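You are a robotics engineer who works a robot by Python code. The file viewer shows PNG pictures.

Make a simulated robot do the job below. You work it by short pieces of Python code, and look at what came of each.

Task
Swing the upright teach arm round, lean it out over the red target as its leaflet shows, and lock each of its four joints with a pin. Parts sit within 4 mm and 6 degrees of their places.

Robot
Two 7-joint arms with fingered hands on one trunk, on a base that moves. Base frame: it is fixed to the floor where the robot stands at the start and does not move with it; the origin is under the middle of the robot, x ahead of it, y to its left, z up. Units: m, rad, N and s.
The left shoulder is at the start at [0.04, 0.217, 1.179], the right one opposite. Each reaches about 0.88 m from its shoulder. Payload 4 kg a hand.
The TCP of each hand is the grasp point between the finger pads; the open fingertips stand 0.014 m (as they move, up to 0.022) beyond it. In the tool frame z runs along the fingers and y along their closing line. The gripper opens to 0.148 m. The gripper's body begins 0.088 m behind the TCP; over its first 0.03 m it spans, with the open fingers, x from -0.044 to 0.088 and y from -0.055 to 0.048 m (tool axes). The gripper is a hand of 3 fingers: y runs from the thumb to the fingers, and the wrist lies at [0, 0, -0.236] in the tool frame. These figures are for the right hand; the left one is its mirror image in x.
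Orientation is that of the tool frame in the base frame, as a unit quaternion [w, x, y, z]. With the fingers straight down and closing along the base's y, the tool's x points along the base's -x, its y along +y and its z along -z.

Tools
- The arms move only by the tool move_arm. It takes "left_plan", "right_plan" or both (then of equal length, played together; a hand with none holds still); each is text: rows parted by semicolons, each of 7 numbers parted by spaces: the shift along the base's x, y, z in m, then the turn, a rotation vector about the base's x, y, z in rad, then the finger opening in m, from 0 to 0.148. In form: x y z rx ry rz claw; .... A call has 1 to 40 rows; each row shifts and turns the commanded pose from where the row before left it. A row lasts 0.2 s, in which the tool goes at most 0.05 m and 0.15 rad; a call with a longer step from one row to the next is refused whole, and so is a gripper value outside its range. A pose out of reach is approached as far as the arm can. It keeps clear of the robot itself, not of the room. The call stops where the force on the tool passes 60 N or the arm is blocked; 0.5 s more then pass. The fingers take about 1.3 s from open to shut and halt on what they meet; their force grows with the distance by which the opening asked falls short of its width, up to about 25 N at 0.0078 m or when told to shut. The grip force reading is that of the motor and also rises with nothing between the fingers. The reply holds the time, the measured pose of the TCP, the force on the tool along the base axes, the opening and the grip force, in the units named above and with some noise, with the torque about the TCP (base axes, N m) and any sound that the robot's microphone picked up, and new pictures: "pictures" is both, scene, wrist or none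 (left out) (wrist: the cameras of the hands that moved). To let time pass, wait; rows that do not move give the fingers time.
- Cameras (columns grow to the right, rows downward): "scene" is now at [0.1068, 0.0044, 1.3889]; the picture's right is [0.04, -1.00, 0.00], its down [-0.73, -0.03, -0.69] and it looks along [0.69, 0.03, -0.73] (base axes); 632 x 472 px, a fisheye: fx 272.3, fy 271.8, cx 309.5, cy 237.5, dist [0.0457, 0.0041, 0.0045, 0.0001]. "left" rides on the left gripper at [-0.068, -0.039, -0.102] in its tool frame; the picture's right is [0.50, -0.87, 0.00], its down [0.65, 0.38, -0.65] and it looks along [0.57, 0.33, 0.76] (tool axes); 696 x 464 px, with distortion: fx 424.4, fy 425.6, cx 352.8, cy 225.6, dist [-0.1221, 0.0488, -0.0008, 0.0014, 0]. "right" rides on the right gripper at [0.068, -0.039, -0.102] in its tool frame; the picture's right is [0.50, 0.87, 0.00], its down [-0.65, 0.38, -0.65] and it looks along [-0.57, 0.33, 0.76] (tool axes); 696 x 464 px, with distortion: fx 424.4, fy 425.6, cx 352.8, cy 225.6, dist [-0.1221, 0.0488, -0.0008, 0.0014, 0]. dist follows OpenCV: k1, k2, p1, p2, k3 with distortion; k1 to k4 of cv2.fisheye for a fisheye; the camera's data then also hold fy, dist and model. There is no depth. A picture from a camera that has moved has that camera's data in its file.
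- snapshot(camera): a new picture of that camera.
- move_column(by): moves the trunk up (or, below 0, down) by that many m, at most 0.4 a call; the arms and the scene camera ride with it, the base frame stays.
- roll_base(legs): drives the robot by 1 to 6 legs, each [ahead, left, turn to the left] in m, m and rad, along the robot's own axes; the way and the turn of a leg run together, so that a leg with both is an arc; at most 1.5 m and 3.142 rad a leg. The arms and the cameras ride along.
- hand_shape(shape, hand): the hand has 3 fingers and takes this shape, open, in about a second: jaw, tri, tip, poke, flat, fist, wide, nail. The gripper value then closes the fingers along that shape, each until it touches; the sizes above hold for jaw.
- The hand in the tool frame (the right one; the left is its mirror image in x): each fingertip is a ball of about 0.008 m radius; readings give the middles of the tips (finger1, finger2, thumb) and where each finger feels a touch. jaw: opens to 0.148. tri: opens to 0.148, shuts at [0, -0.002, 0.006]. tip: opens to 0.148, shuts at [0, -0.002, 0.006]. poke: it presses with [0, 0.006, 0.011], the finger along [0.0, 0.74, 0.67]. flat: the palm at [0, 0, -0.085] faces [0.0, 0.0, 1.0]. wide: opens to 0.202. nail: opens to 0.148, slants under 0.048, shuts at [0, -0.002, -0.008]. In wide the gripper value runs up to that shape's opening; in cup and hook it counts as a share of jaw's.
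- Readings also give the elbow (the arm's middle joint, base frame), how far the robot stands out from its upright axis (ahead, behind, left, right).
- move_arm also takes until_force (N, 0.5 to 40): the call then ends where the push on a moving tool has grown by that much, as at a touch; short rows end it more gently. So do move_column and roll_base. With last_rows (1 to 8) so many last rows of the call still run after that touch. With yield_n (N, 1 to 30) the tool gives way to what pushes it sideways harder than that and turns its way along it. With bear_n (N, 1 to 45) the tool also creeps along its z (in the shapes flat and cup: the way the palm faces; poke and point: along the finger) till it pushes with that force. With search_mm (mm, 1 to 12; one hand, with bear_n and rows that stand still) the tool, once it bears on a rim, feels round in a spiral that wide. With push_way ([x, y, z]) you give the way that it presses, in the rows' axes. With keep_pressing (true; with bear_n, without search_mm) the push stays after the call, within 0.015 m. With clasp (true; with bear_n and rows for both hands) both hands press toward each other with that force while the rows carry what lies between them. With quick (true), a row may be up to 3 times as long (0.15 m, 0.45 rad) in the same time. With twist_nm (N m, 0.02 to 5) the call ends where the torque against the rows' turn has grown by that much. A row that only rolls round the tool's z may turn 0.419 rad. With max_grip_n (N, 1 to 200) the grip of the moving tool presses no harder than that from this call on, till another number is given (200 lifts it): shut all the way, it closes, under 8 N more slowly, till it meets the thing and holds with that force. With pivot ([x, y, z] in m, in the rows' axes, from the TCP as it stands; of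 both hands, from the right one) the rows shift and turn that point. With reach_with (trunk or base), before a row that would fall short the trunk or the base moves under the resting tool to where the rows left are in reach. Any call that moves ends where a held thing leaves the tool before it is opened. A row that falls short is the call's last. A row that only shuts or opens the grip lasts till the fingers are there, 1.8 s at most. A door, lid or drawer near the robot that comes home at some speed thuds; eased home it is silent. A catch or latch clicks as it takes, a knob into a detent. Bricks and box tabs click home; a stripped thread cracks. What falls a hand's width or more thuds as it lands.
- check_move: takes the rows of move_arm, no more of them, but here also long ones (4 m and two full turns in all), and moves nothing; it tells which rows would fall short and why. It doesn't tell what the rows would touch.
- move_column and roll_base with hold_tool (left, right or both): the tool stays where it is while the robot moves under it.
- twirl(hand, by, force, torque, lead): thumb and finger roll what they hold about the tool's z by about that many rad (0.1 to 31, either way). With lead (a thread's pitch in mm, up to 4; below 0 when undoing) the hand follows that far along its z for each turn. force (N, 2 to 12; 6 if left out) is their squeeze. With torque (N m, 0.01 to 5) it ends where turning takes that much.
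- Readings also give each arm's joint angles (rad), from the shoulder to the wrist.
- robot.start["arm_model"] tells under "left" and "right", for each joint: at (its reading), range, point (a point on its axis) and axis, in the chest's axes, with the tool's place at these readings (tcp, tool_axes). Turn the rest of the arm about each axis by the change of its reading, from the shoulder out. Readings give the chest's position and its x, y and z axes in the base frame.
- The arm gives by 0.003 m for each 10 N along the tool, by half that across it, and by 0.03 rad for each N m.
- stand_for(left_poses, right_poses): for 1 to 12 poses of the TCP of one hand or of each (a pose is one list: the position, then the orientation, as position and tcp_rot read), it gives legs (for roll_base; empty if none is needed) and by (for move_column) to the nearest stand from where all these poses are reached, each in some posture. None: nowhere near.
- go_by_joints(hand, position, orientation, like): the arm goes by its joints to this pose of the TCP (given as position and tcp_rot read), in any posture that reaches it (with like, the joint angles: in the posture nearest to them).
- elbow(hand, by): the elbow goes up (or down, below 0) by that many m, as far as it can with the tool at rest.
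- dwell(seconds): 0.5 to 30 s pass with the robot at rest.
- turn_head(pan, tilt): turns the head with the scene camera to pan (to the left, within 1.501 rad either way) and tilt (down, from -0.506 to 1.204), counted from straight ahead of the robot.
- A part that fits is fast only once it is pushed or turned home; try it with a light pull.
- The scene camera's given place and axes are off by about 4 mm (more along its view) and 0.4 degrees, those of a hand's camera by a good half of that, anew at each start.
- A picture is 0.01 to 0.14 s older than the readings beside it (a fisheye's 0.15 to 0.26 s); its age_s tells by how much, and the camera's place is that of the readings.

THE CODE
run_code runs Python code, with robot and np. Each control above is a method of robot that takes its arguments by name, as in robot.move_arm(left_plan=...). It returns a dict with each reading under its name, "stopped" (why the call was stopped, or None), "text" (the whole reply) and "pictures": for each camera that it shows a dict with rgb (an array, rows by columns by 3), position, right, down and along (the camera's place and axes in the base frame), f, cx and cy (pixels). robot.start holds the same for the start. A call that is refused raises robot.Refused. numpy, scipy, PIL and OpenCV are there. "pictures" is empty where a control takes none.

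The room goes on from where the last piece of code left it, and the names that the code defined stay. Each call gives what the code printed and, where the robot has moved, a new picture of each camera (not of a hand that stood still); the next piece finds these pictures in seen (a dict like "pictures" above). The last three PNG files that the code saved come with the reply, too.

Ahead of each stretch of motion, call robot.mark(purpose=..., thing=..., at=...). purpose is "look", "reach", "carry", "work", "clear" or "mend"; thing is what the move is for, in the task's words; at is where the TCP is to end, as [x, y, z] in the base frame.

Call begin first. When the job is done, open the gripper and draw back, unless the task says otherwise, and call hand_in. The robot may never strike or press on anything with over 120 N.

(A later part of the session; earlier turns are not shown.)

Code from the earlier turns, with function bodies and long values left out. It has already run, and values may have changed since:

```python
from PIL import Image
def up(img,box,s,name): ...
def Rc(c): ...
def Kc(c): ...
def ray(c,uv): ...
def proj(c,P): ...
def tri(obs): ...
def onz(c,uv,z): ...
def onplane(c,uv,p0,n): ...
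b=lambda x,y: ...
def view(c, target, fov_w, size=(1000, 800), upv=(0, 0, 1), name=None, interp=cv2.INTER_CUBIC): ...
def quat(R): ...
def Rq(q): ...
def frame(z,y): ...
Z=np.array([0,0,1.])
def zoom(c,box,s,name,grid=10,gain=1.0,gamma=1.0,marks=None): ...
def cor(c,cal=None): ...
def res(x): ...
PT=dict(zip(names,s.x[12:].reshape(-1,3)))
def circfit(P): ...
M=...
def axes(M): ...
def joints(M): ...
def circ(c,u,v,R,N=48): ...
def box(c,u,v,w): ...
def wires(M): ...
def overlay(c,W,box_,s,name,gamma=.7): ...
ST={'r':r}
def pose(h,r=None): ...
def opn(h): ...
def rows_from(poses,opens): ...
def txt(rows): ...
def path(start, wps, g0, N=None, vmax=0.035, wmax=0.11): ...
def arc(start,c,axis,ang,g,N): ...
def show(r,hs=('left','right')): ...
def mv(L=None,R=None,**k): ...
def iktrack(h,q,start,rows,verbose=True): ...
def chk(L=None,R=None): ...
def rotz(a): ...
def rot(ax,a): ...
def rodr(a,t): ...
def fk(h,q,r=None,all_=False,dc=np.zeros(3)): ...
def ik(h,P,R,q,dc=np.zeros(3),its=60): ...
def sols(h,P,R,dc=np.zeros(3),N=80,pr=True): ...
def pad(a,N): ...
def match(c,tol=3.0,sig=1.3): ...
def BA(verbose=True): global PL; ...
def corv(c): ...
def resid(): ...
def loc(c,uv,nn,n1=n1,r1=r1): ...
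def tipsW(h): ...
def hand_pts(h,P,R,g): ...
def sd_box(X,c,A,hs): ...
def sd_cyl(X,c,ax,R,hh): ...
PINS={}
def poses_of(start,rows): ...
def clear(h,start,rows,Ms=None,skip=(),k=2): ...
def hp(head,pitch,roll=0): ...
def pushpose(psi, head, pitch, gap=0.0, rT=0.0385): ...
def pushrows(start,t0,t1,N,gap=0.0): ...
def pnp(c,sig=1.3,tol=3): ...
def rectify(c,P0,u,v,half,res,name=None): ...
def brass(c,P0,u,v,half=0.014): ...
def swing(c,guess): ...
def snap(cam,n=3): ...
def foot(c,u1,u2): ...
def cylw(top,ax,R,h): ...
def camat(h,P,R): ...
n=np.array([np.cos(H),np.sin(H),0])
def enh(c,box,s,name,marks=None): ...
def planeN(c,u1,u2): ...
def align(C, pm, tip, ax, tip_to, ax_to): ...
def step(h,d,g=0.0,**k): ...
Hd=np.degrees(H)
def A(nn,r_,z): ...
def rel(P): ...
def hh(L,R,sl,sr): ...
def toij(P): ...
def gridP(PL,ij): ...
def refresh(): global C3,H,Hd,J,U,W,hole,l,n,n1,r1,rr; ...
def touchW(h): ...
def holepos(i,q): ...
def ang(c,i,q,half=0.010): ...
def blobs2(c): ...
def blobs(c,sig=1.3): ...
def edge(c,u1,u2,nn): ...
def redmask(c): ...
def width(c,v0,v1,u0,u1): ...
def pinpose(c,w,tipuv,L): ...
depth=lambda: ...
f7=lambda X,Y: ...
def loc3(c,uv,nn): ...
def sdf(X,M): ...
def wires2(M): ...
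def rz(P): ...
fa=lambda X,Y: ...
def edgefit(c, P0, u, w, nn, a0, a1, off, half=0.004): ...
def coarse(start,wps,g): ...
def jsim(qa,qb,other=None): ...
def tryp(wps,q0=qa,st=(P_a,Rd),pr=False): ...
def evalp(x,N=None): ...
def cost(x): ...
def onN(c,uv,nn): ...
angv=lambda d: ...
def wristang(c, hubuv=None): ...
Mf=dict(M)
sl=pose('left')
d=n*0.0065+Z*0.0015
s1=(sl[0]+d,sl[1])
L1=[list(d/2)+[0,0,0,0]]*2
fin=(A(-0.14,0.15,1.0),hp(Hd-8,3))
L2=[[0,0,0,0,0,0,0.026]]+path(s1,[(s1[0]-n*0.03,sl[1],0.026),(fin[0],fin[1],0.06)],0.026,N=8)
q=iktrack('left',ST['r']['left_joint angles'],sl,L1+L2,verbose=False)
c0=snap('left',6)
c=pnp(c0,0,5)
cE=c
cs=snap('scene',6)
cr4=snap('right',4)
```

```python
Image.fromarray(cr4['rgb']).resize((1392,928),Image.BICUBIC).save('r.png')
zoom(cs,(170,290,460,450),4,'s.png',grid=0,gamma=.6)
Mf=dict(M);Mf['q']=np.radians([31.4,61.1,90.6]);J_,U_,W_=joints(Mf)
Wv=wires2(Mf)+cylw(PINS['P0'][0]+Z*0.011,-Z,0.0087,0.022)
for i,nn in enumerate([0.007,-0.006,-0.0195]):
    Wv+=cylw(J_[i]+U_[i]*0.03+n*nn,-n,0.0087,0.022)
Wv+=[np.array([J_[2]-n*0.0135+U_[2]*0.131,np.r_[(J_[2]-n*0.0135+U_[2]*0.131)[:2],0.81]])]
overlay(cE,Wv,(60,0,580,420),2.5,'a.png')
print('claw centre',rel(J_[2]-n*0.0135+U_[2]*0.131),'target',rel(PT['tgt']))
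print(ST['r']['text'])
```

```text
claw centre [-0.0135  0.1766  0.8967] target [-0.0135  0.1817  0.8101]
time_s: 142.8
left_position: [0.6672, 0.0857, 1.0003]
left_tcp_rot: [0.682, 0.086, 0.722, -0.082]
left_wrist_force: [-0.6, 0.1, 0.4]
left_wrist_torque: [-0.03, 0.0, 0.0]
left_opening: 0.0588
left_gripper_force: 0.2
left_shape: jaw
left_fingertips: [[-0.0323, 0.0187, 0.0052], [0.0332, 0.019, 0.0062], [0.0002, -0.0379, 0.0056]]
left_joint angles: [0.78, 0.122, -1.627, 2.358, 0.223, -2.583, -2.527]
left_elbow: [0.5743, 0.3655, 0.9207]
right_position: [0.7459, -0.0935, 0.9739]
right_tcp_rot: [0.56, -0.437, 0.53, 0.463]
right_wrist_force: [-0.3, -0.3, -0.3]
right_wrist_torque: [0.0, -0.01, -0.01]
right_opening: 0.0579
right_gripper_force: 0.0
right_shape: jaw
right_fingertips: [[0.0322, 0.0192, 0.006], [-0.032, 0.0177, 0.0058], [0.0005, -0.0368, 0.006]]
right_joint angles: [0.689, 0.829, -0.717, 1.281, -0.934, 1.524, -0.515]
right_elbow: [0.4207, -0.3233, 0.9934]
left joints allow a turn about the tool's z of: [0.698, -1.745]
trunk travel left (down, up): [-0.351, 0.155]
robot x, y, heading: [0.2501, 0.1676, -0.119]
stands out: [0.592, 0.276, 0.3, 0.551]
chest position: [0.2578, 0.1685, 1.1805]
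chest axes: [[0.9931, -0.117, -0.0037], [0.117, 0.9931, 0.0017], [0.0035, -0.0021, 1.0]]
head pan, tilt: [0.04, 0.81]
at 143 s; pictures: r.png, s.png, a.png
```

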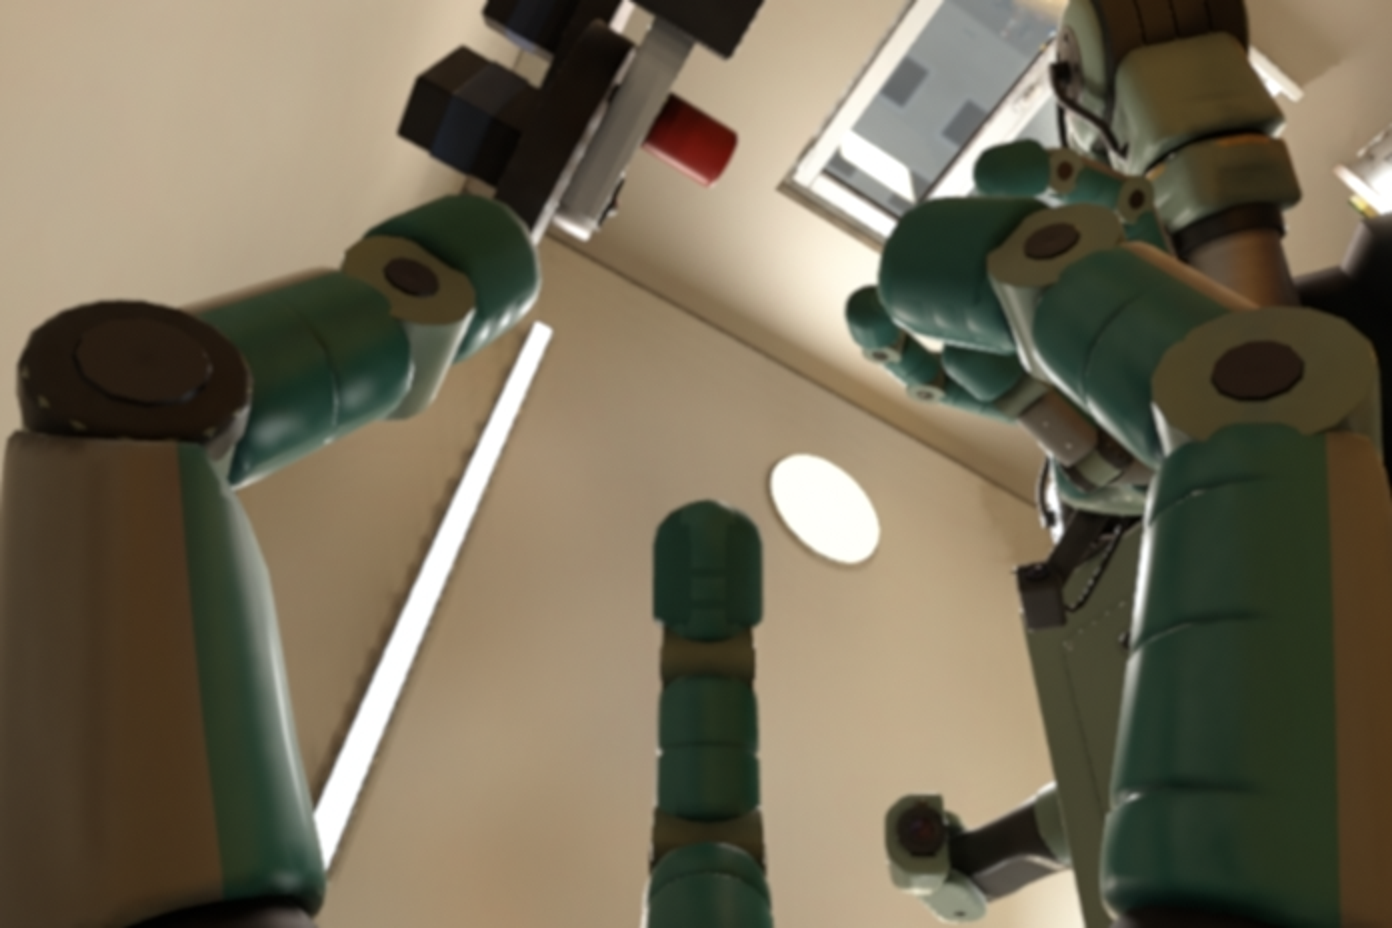

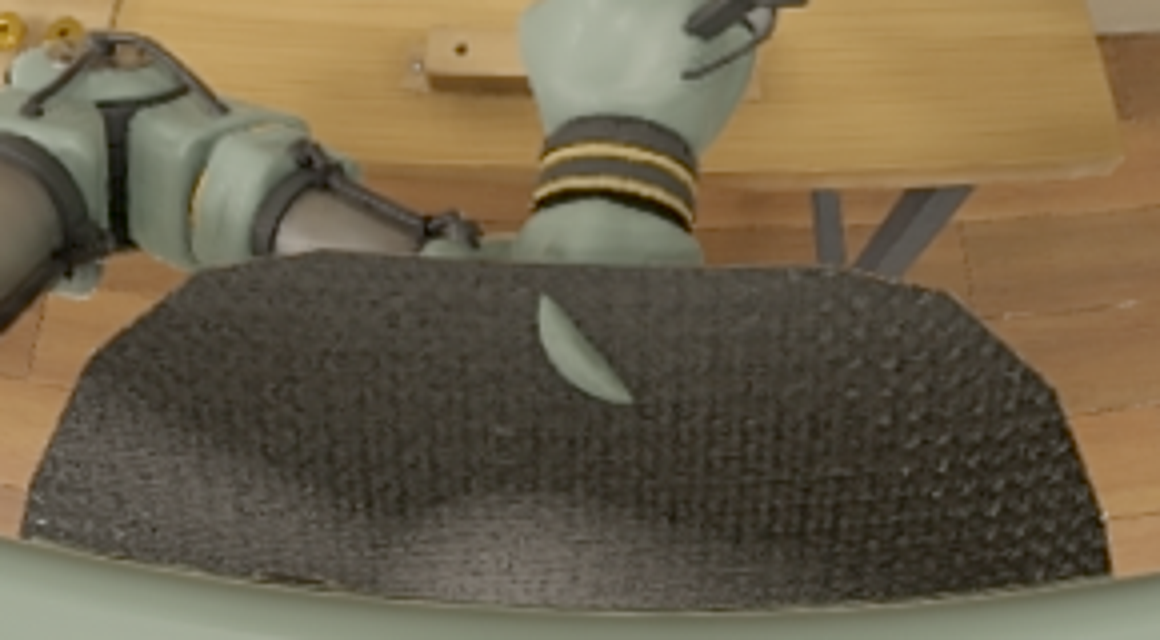

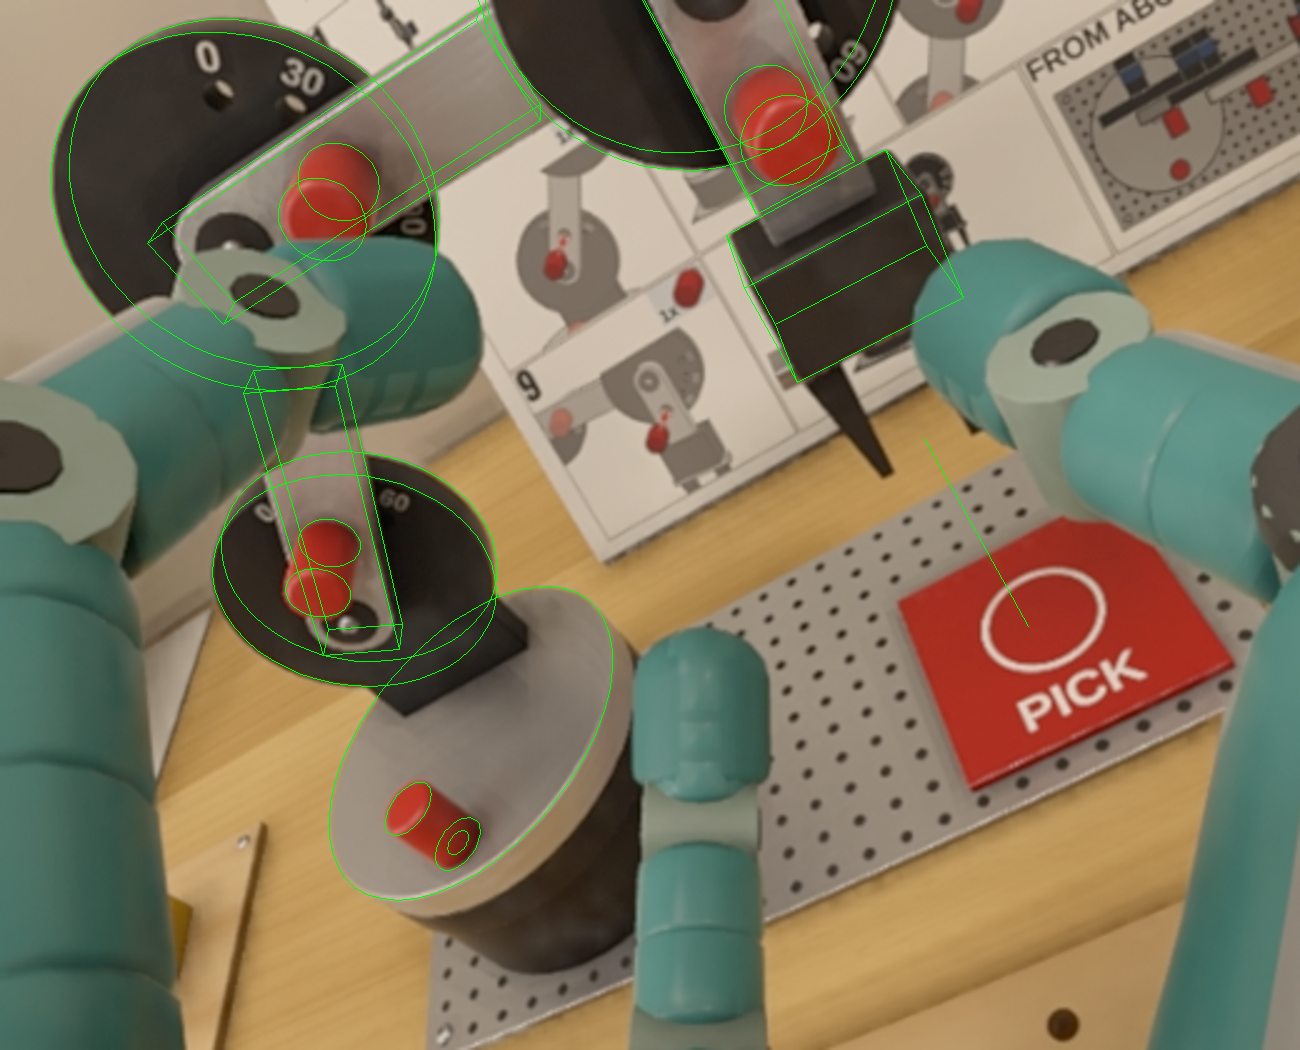

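```python
sl=pose('left');sr=pose('right')
fin2=(A(-0.125,0.17,0.99),hp(Hd-33,10))
L=path(sl,[(fin2[0],fin2[1],0.06)],0.06,N=6)
print(chk(L=L));clear('left',sl,L,Mf);hh(L,[[0]*6+[0.058]]*len(L),sl,sr)
q=iktrack('left',ST['r']['left_joint angles'],sl,L,verbose=False);print(np.round(q[-1],2),np.round(fk('left',q[-1],all_=True)[2][3:7],3))
print(np.round(fk('left',ST['r']['left_joint angles'],all_=True)[2][3:7],3))
```

```text
every row is in reach
1:P2 95,block 97 | 2:P2 92,block 93 | 3:block 89,P2 90 | 4:block 84,link3 86 | 5:block 81,link3 81 | 6:link3 78,block 79
hand to hand [130, 128, 126, 123, 122, 121]
[ 1.22  0.36 -1.88  2.44  0.24 -1.91 -2.51] [[0.654 0.442 1.051]
 [0.618 0.357 1.034]
 [0.499 0.211 1.031]
 [0.541 0.177 1.021]]
[[0.574 0.364 0.921]
 [0.539 0.279 0.939]
 [0.435 0.141 1.016]
 [0.488 0.129 1.013]]
at 143 s; pictures: scene
```

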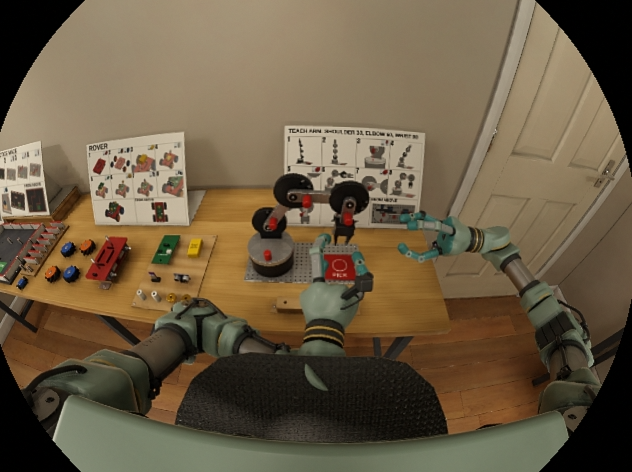

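```python
robot.mark(purpose='clear',thing='left wrist off the trunk cover',at=[float(x) for x in fin2[0]])
r=mv(L=L,pictures='none')
cs=snap('scene',4);Image.fromarray(cs['rgb']).resize((1264,944),Image.BICUBIC).save('s.png')
```

```text
t 144.5 stopped None
left p [0.6789, 0.0643, 0.9914] q [0.603, 0.256, 0.723, -0.219] F [-0.4, 1.1, -0.5] T [0.0, 0.01, -0.03] open 0.0589 grip 0.0
   tips [[-0.0323, 0.0187, 0.0052], [0.0332, 0.019, 0.0062], [0.0002, -0.0379, 0.0056]] j [1.22, 0.356, -1.88, 2.457, 0.26, -1.93, -2.506] elb [0.6563, 0.4433, 1.0486]
  > left joints allow a turn about the tool's z of: [1.571, -3.142]
  > chest position: [0.2589, 0.1681, 1.1792]
at 145 s; pictures: scene, left, s.png
```

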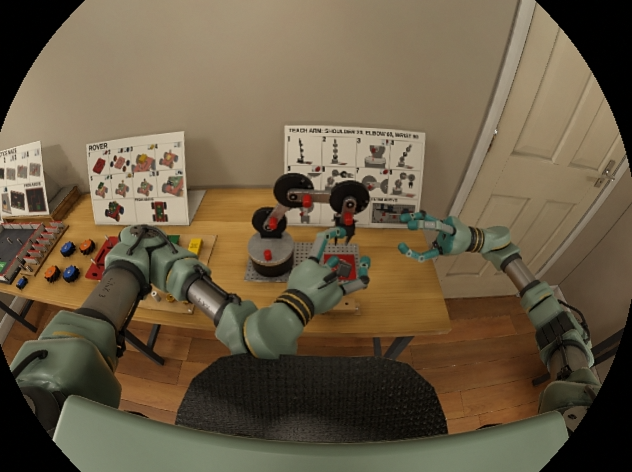

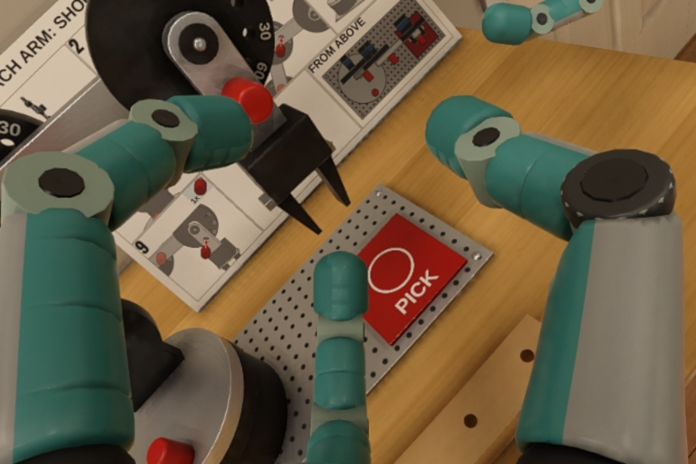

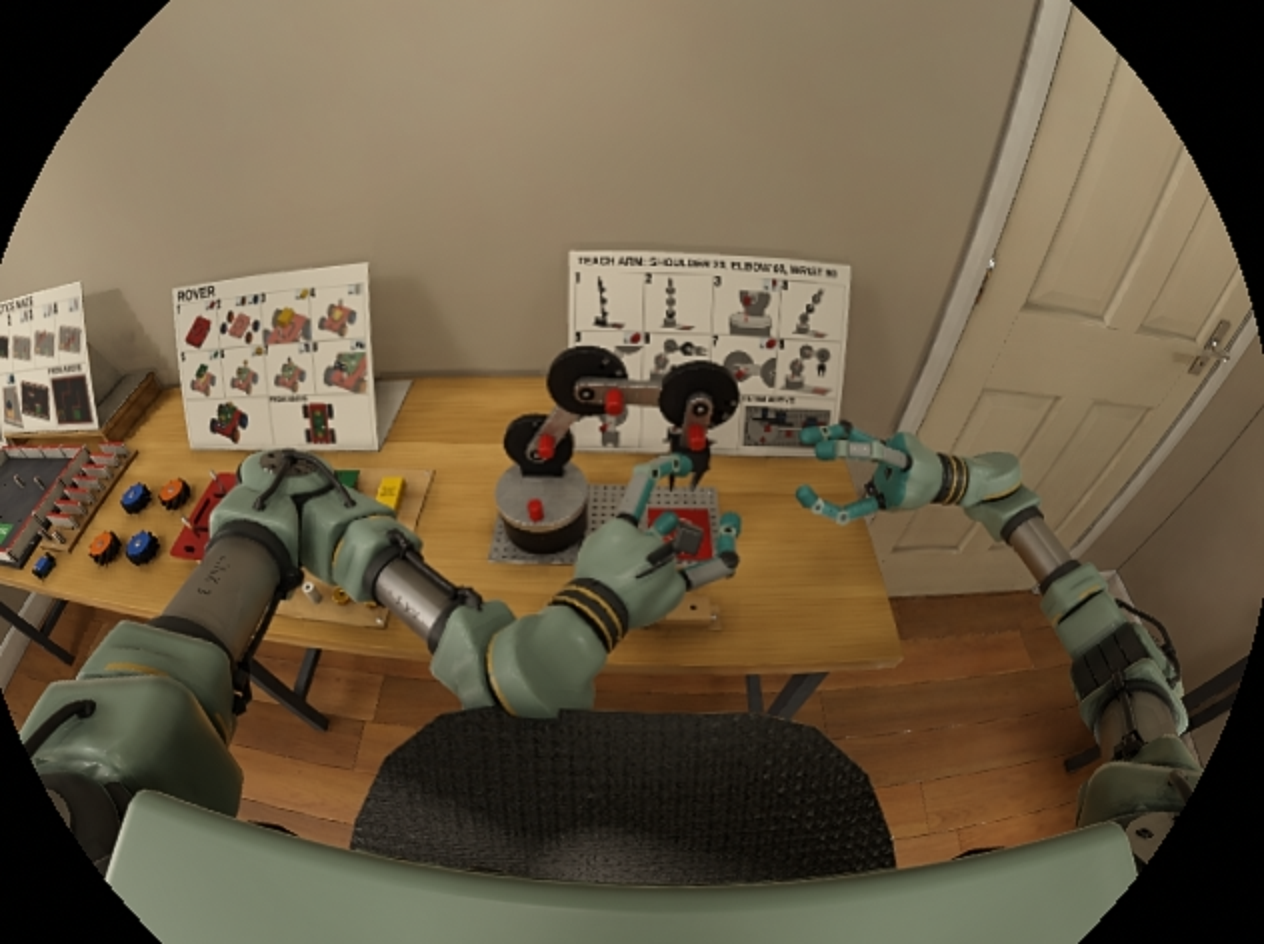

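Request:
hand_in()

```text
Handed in.
```

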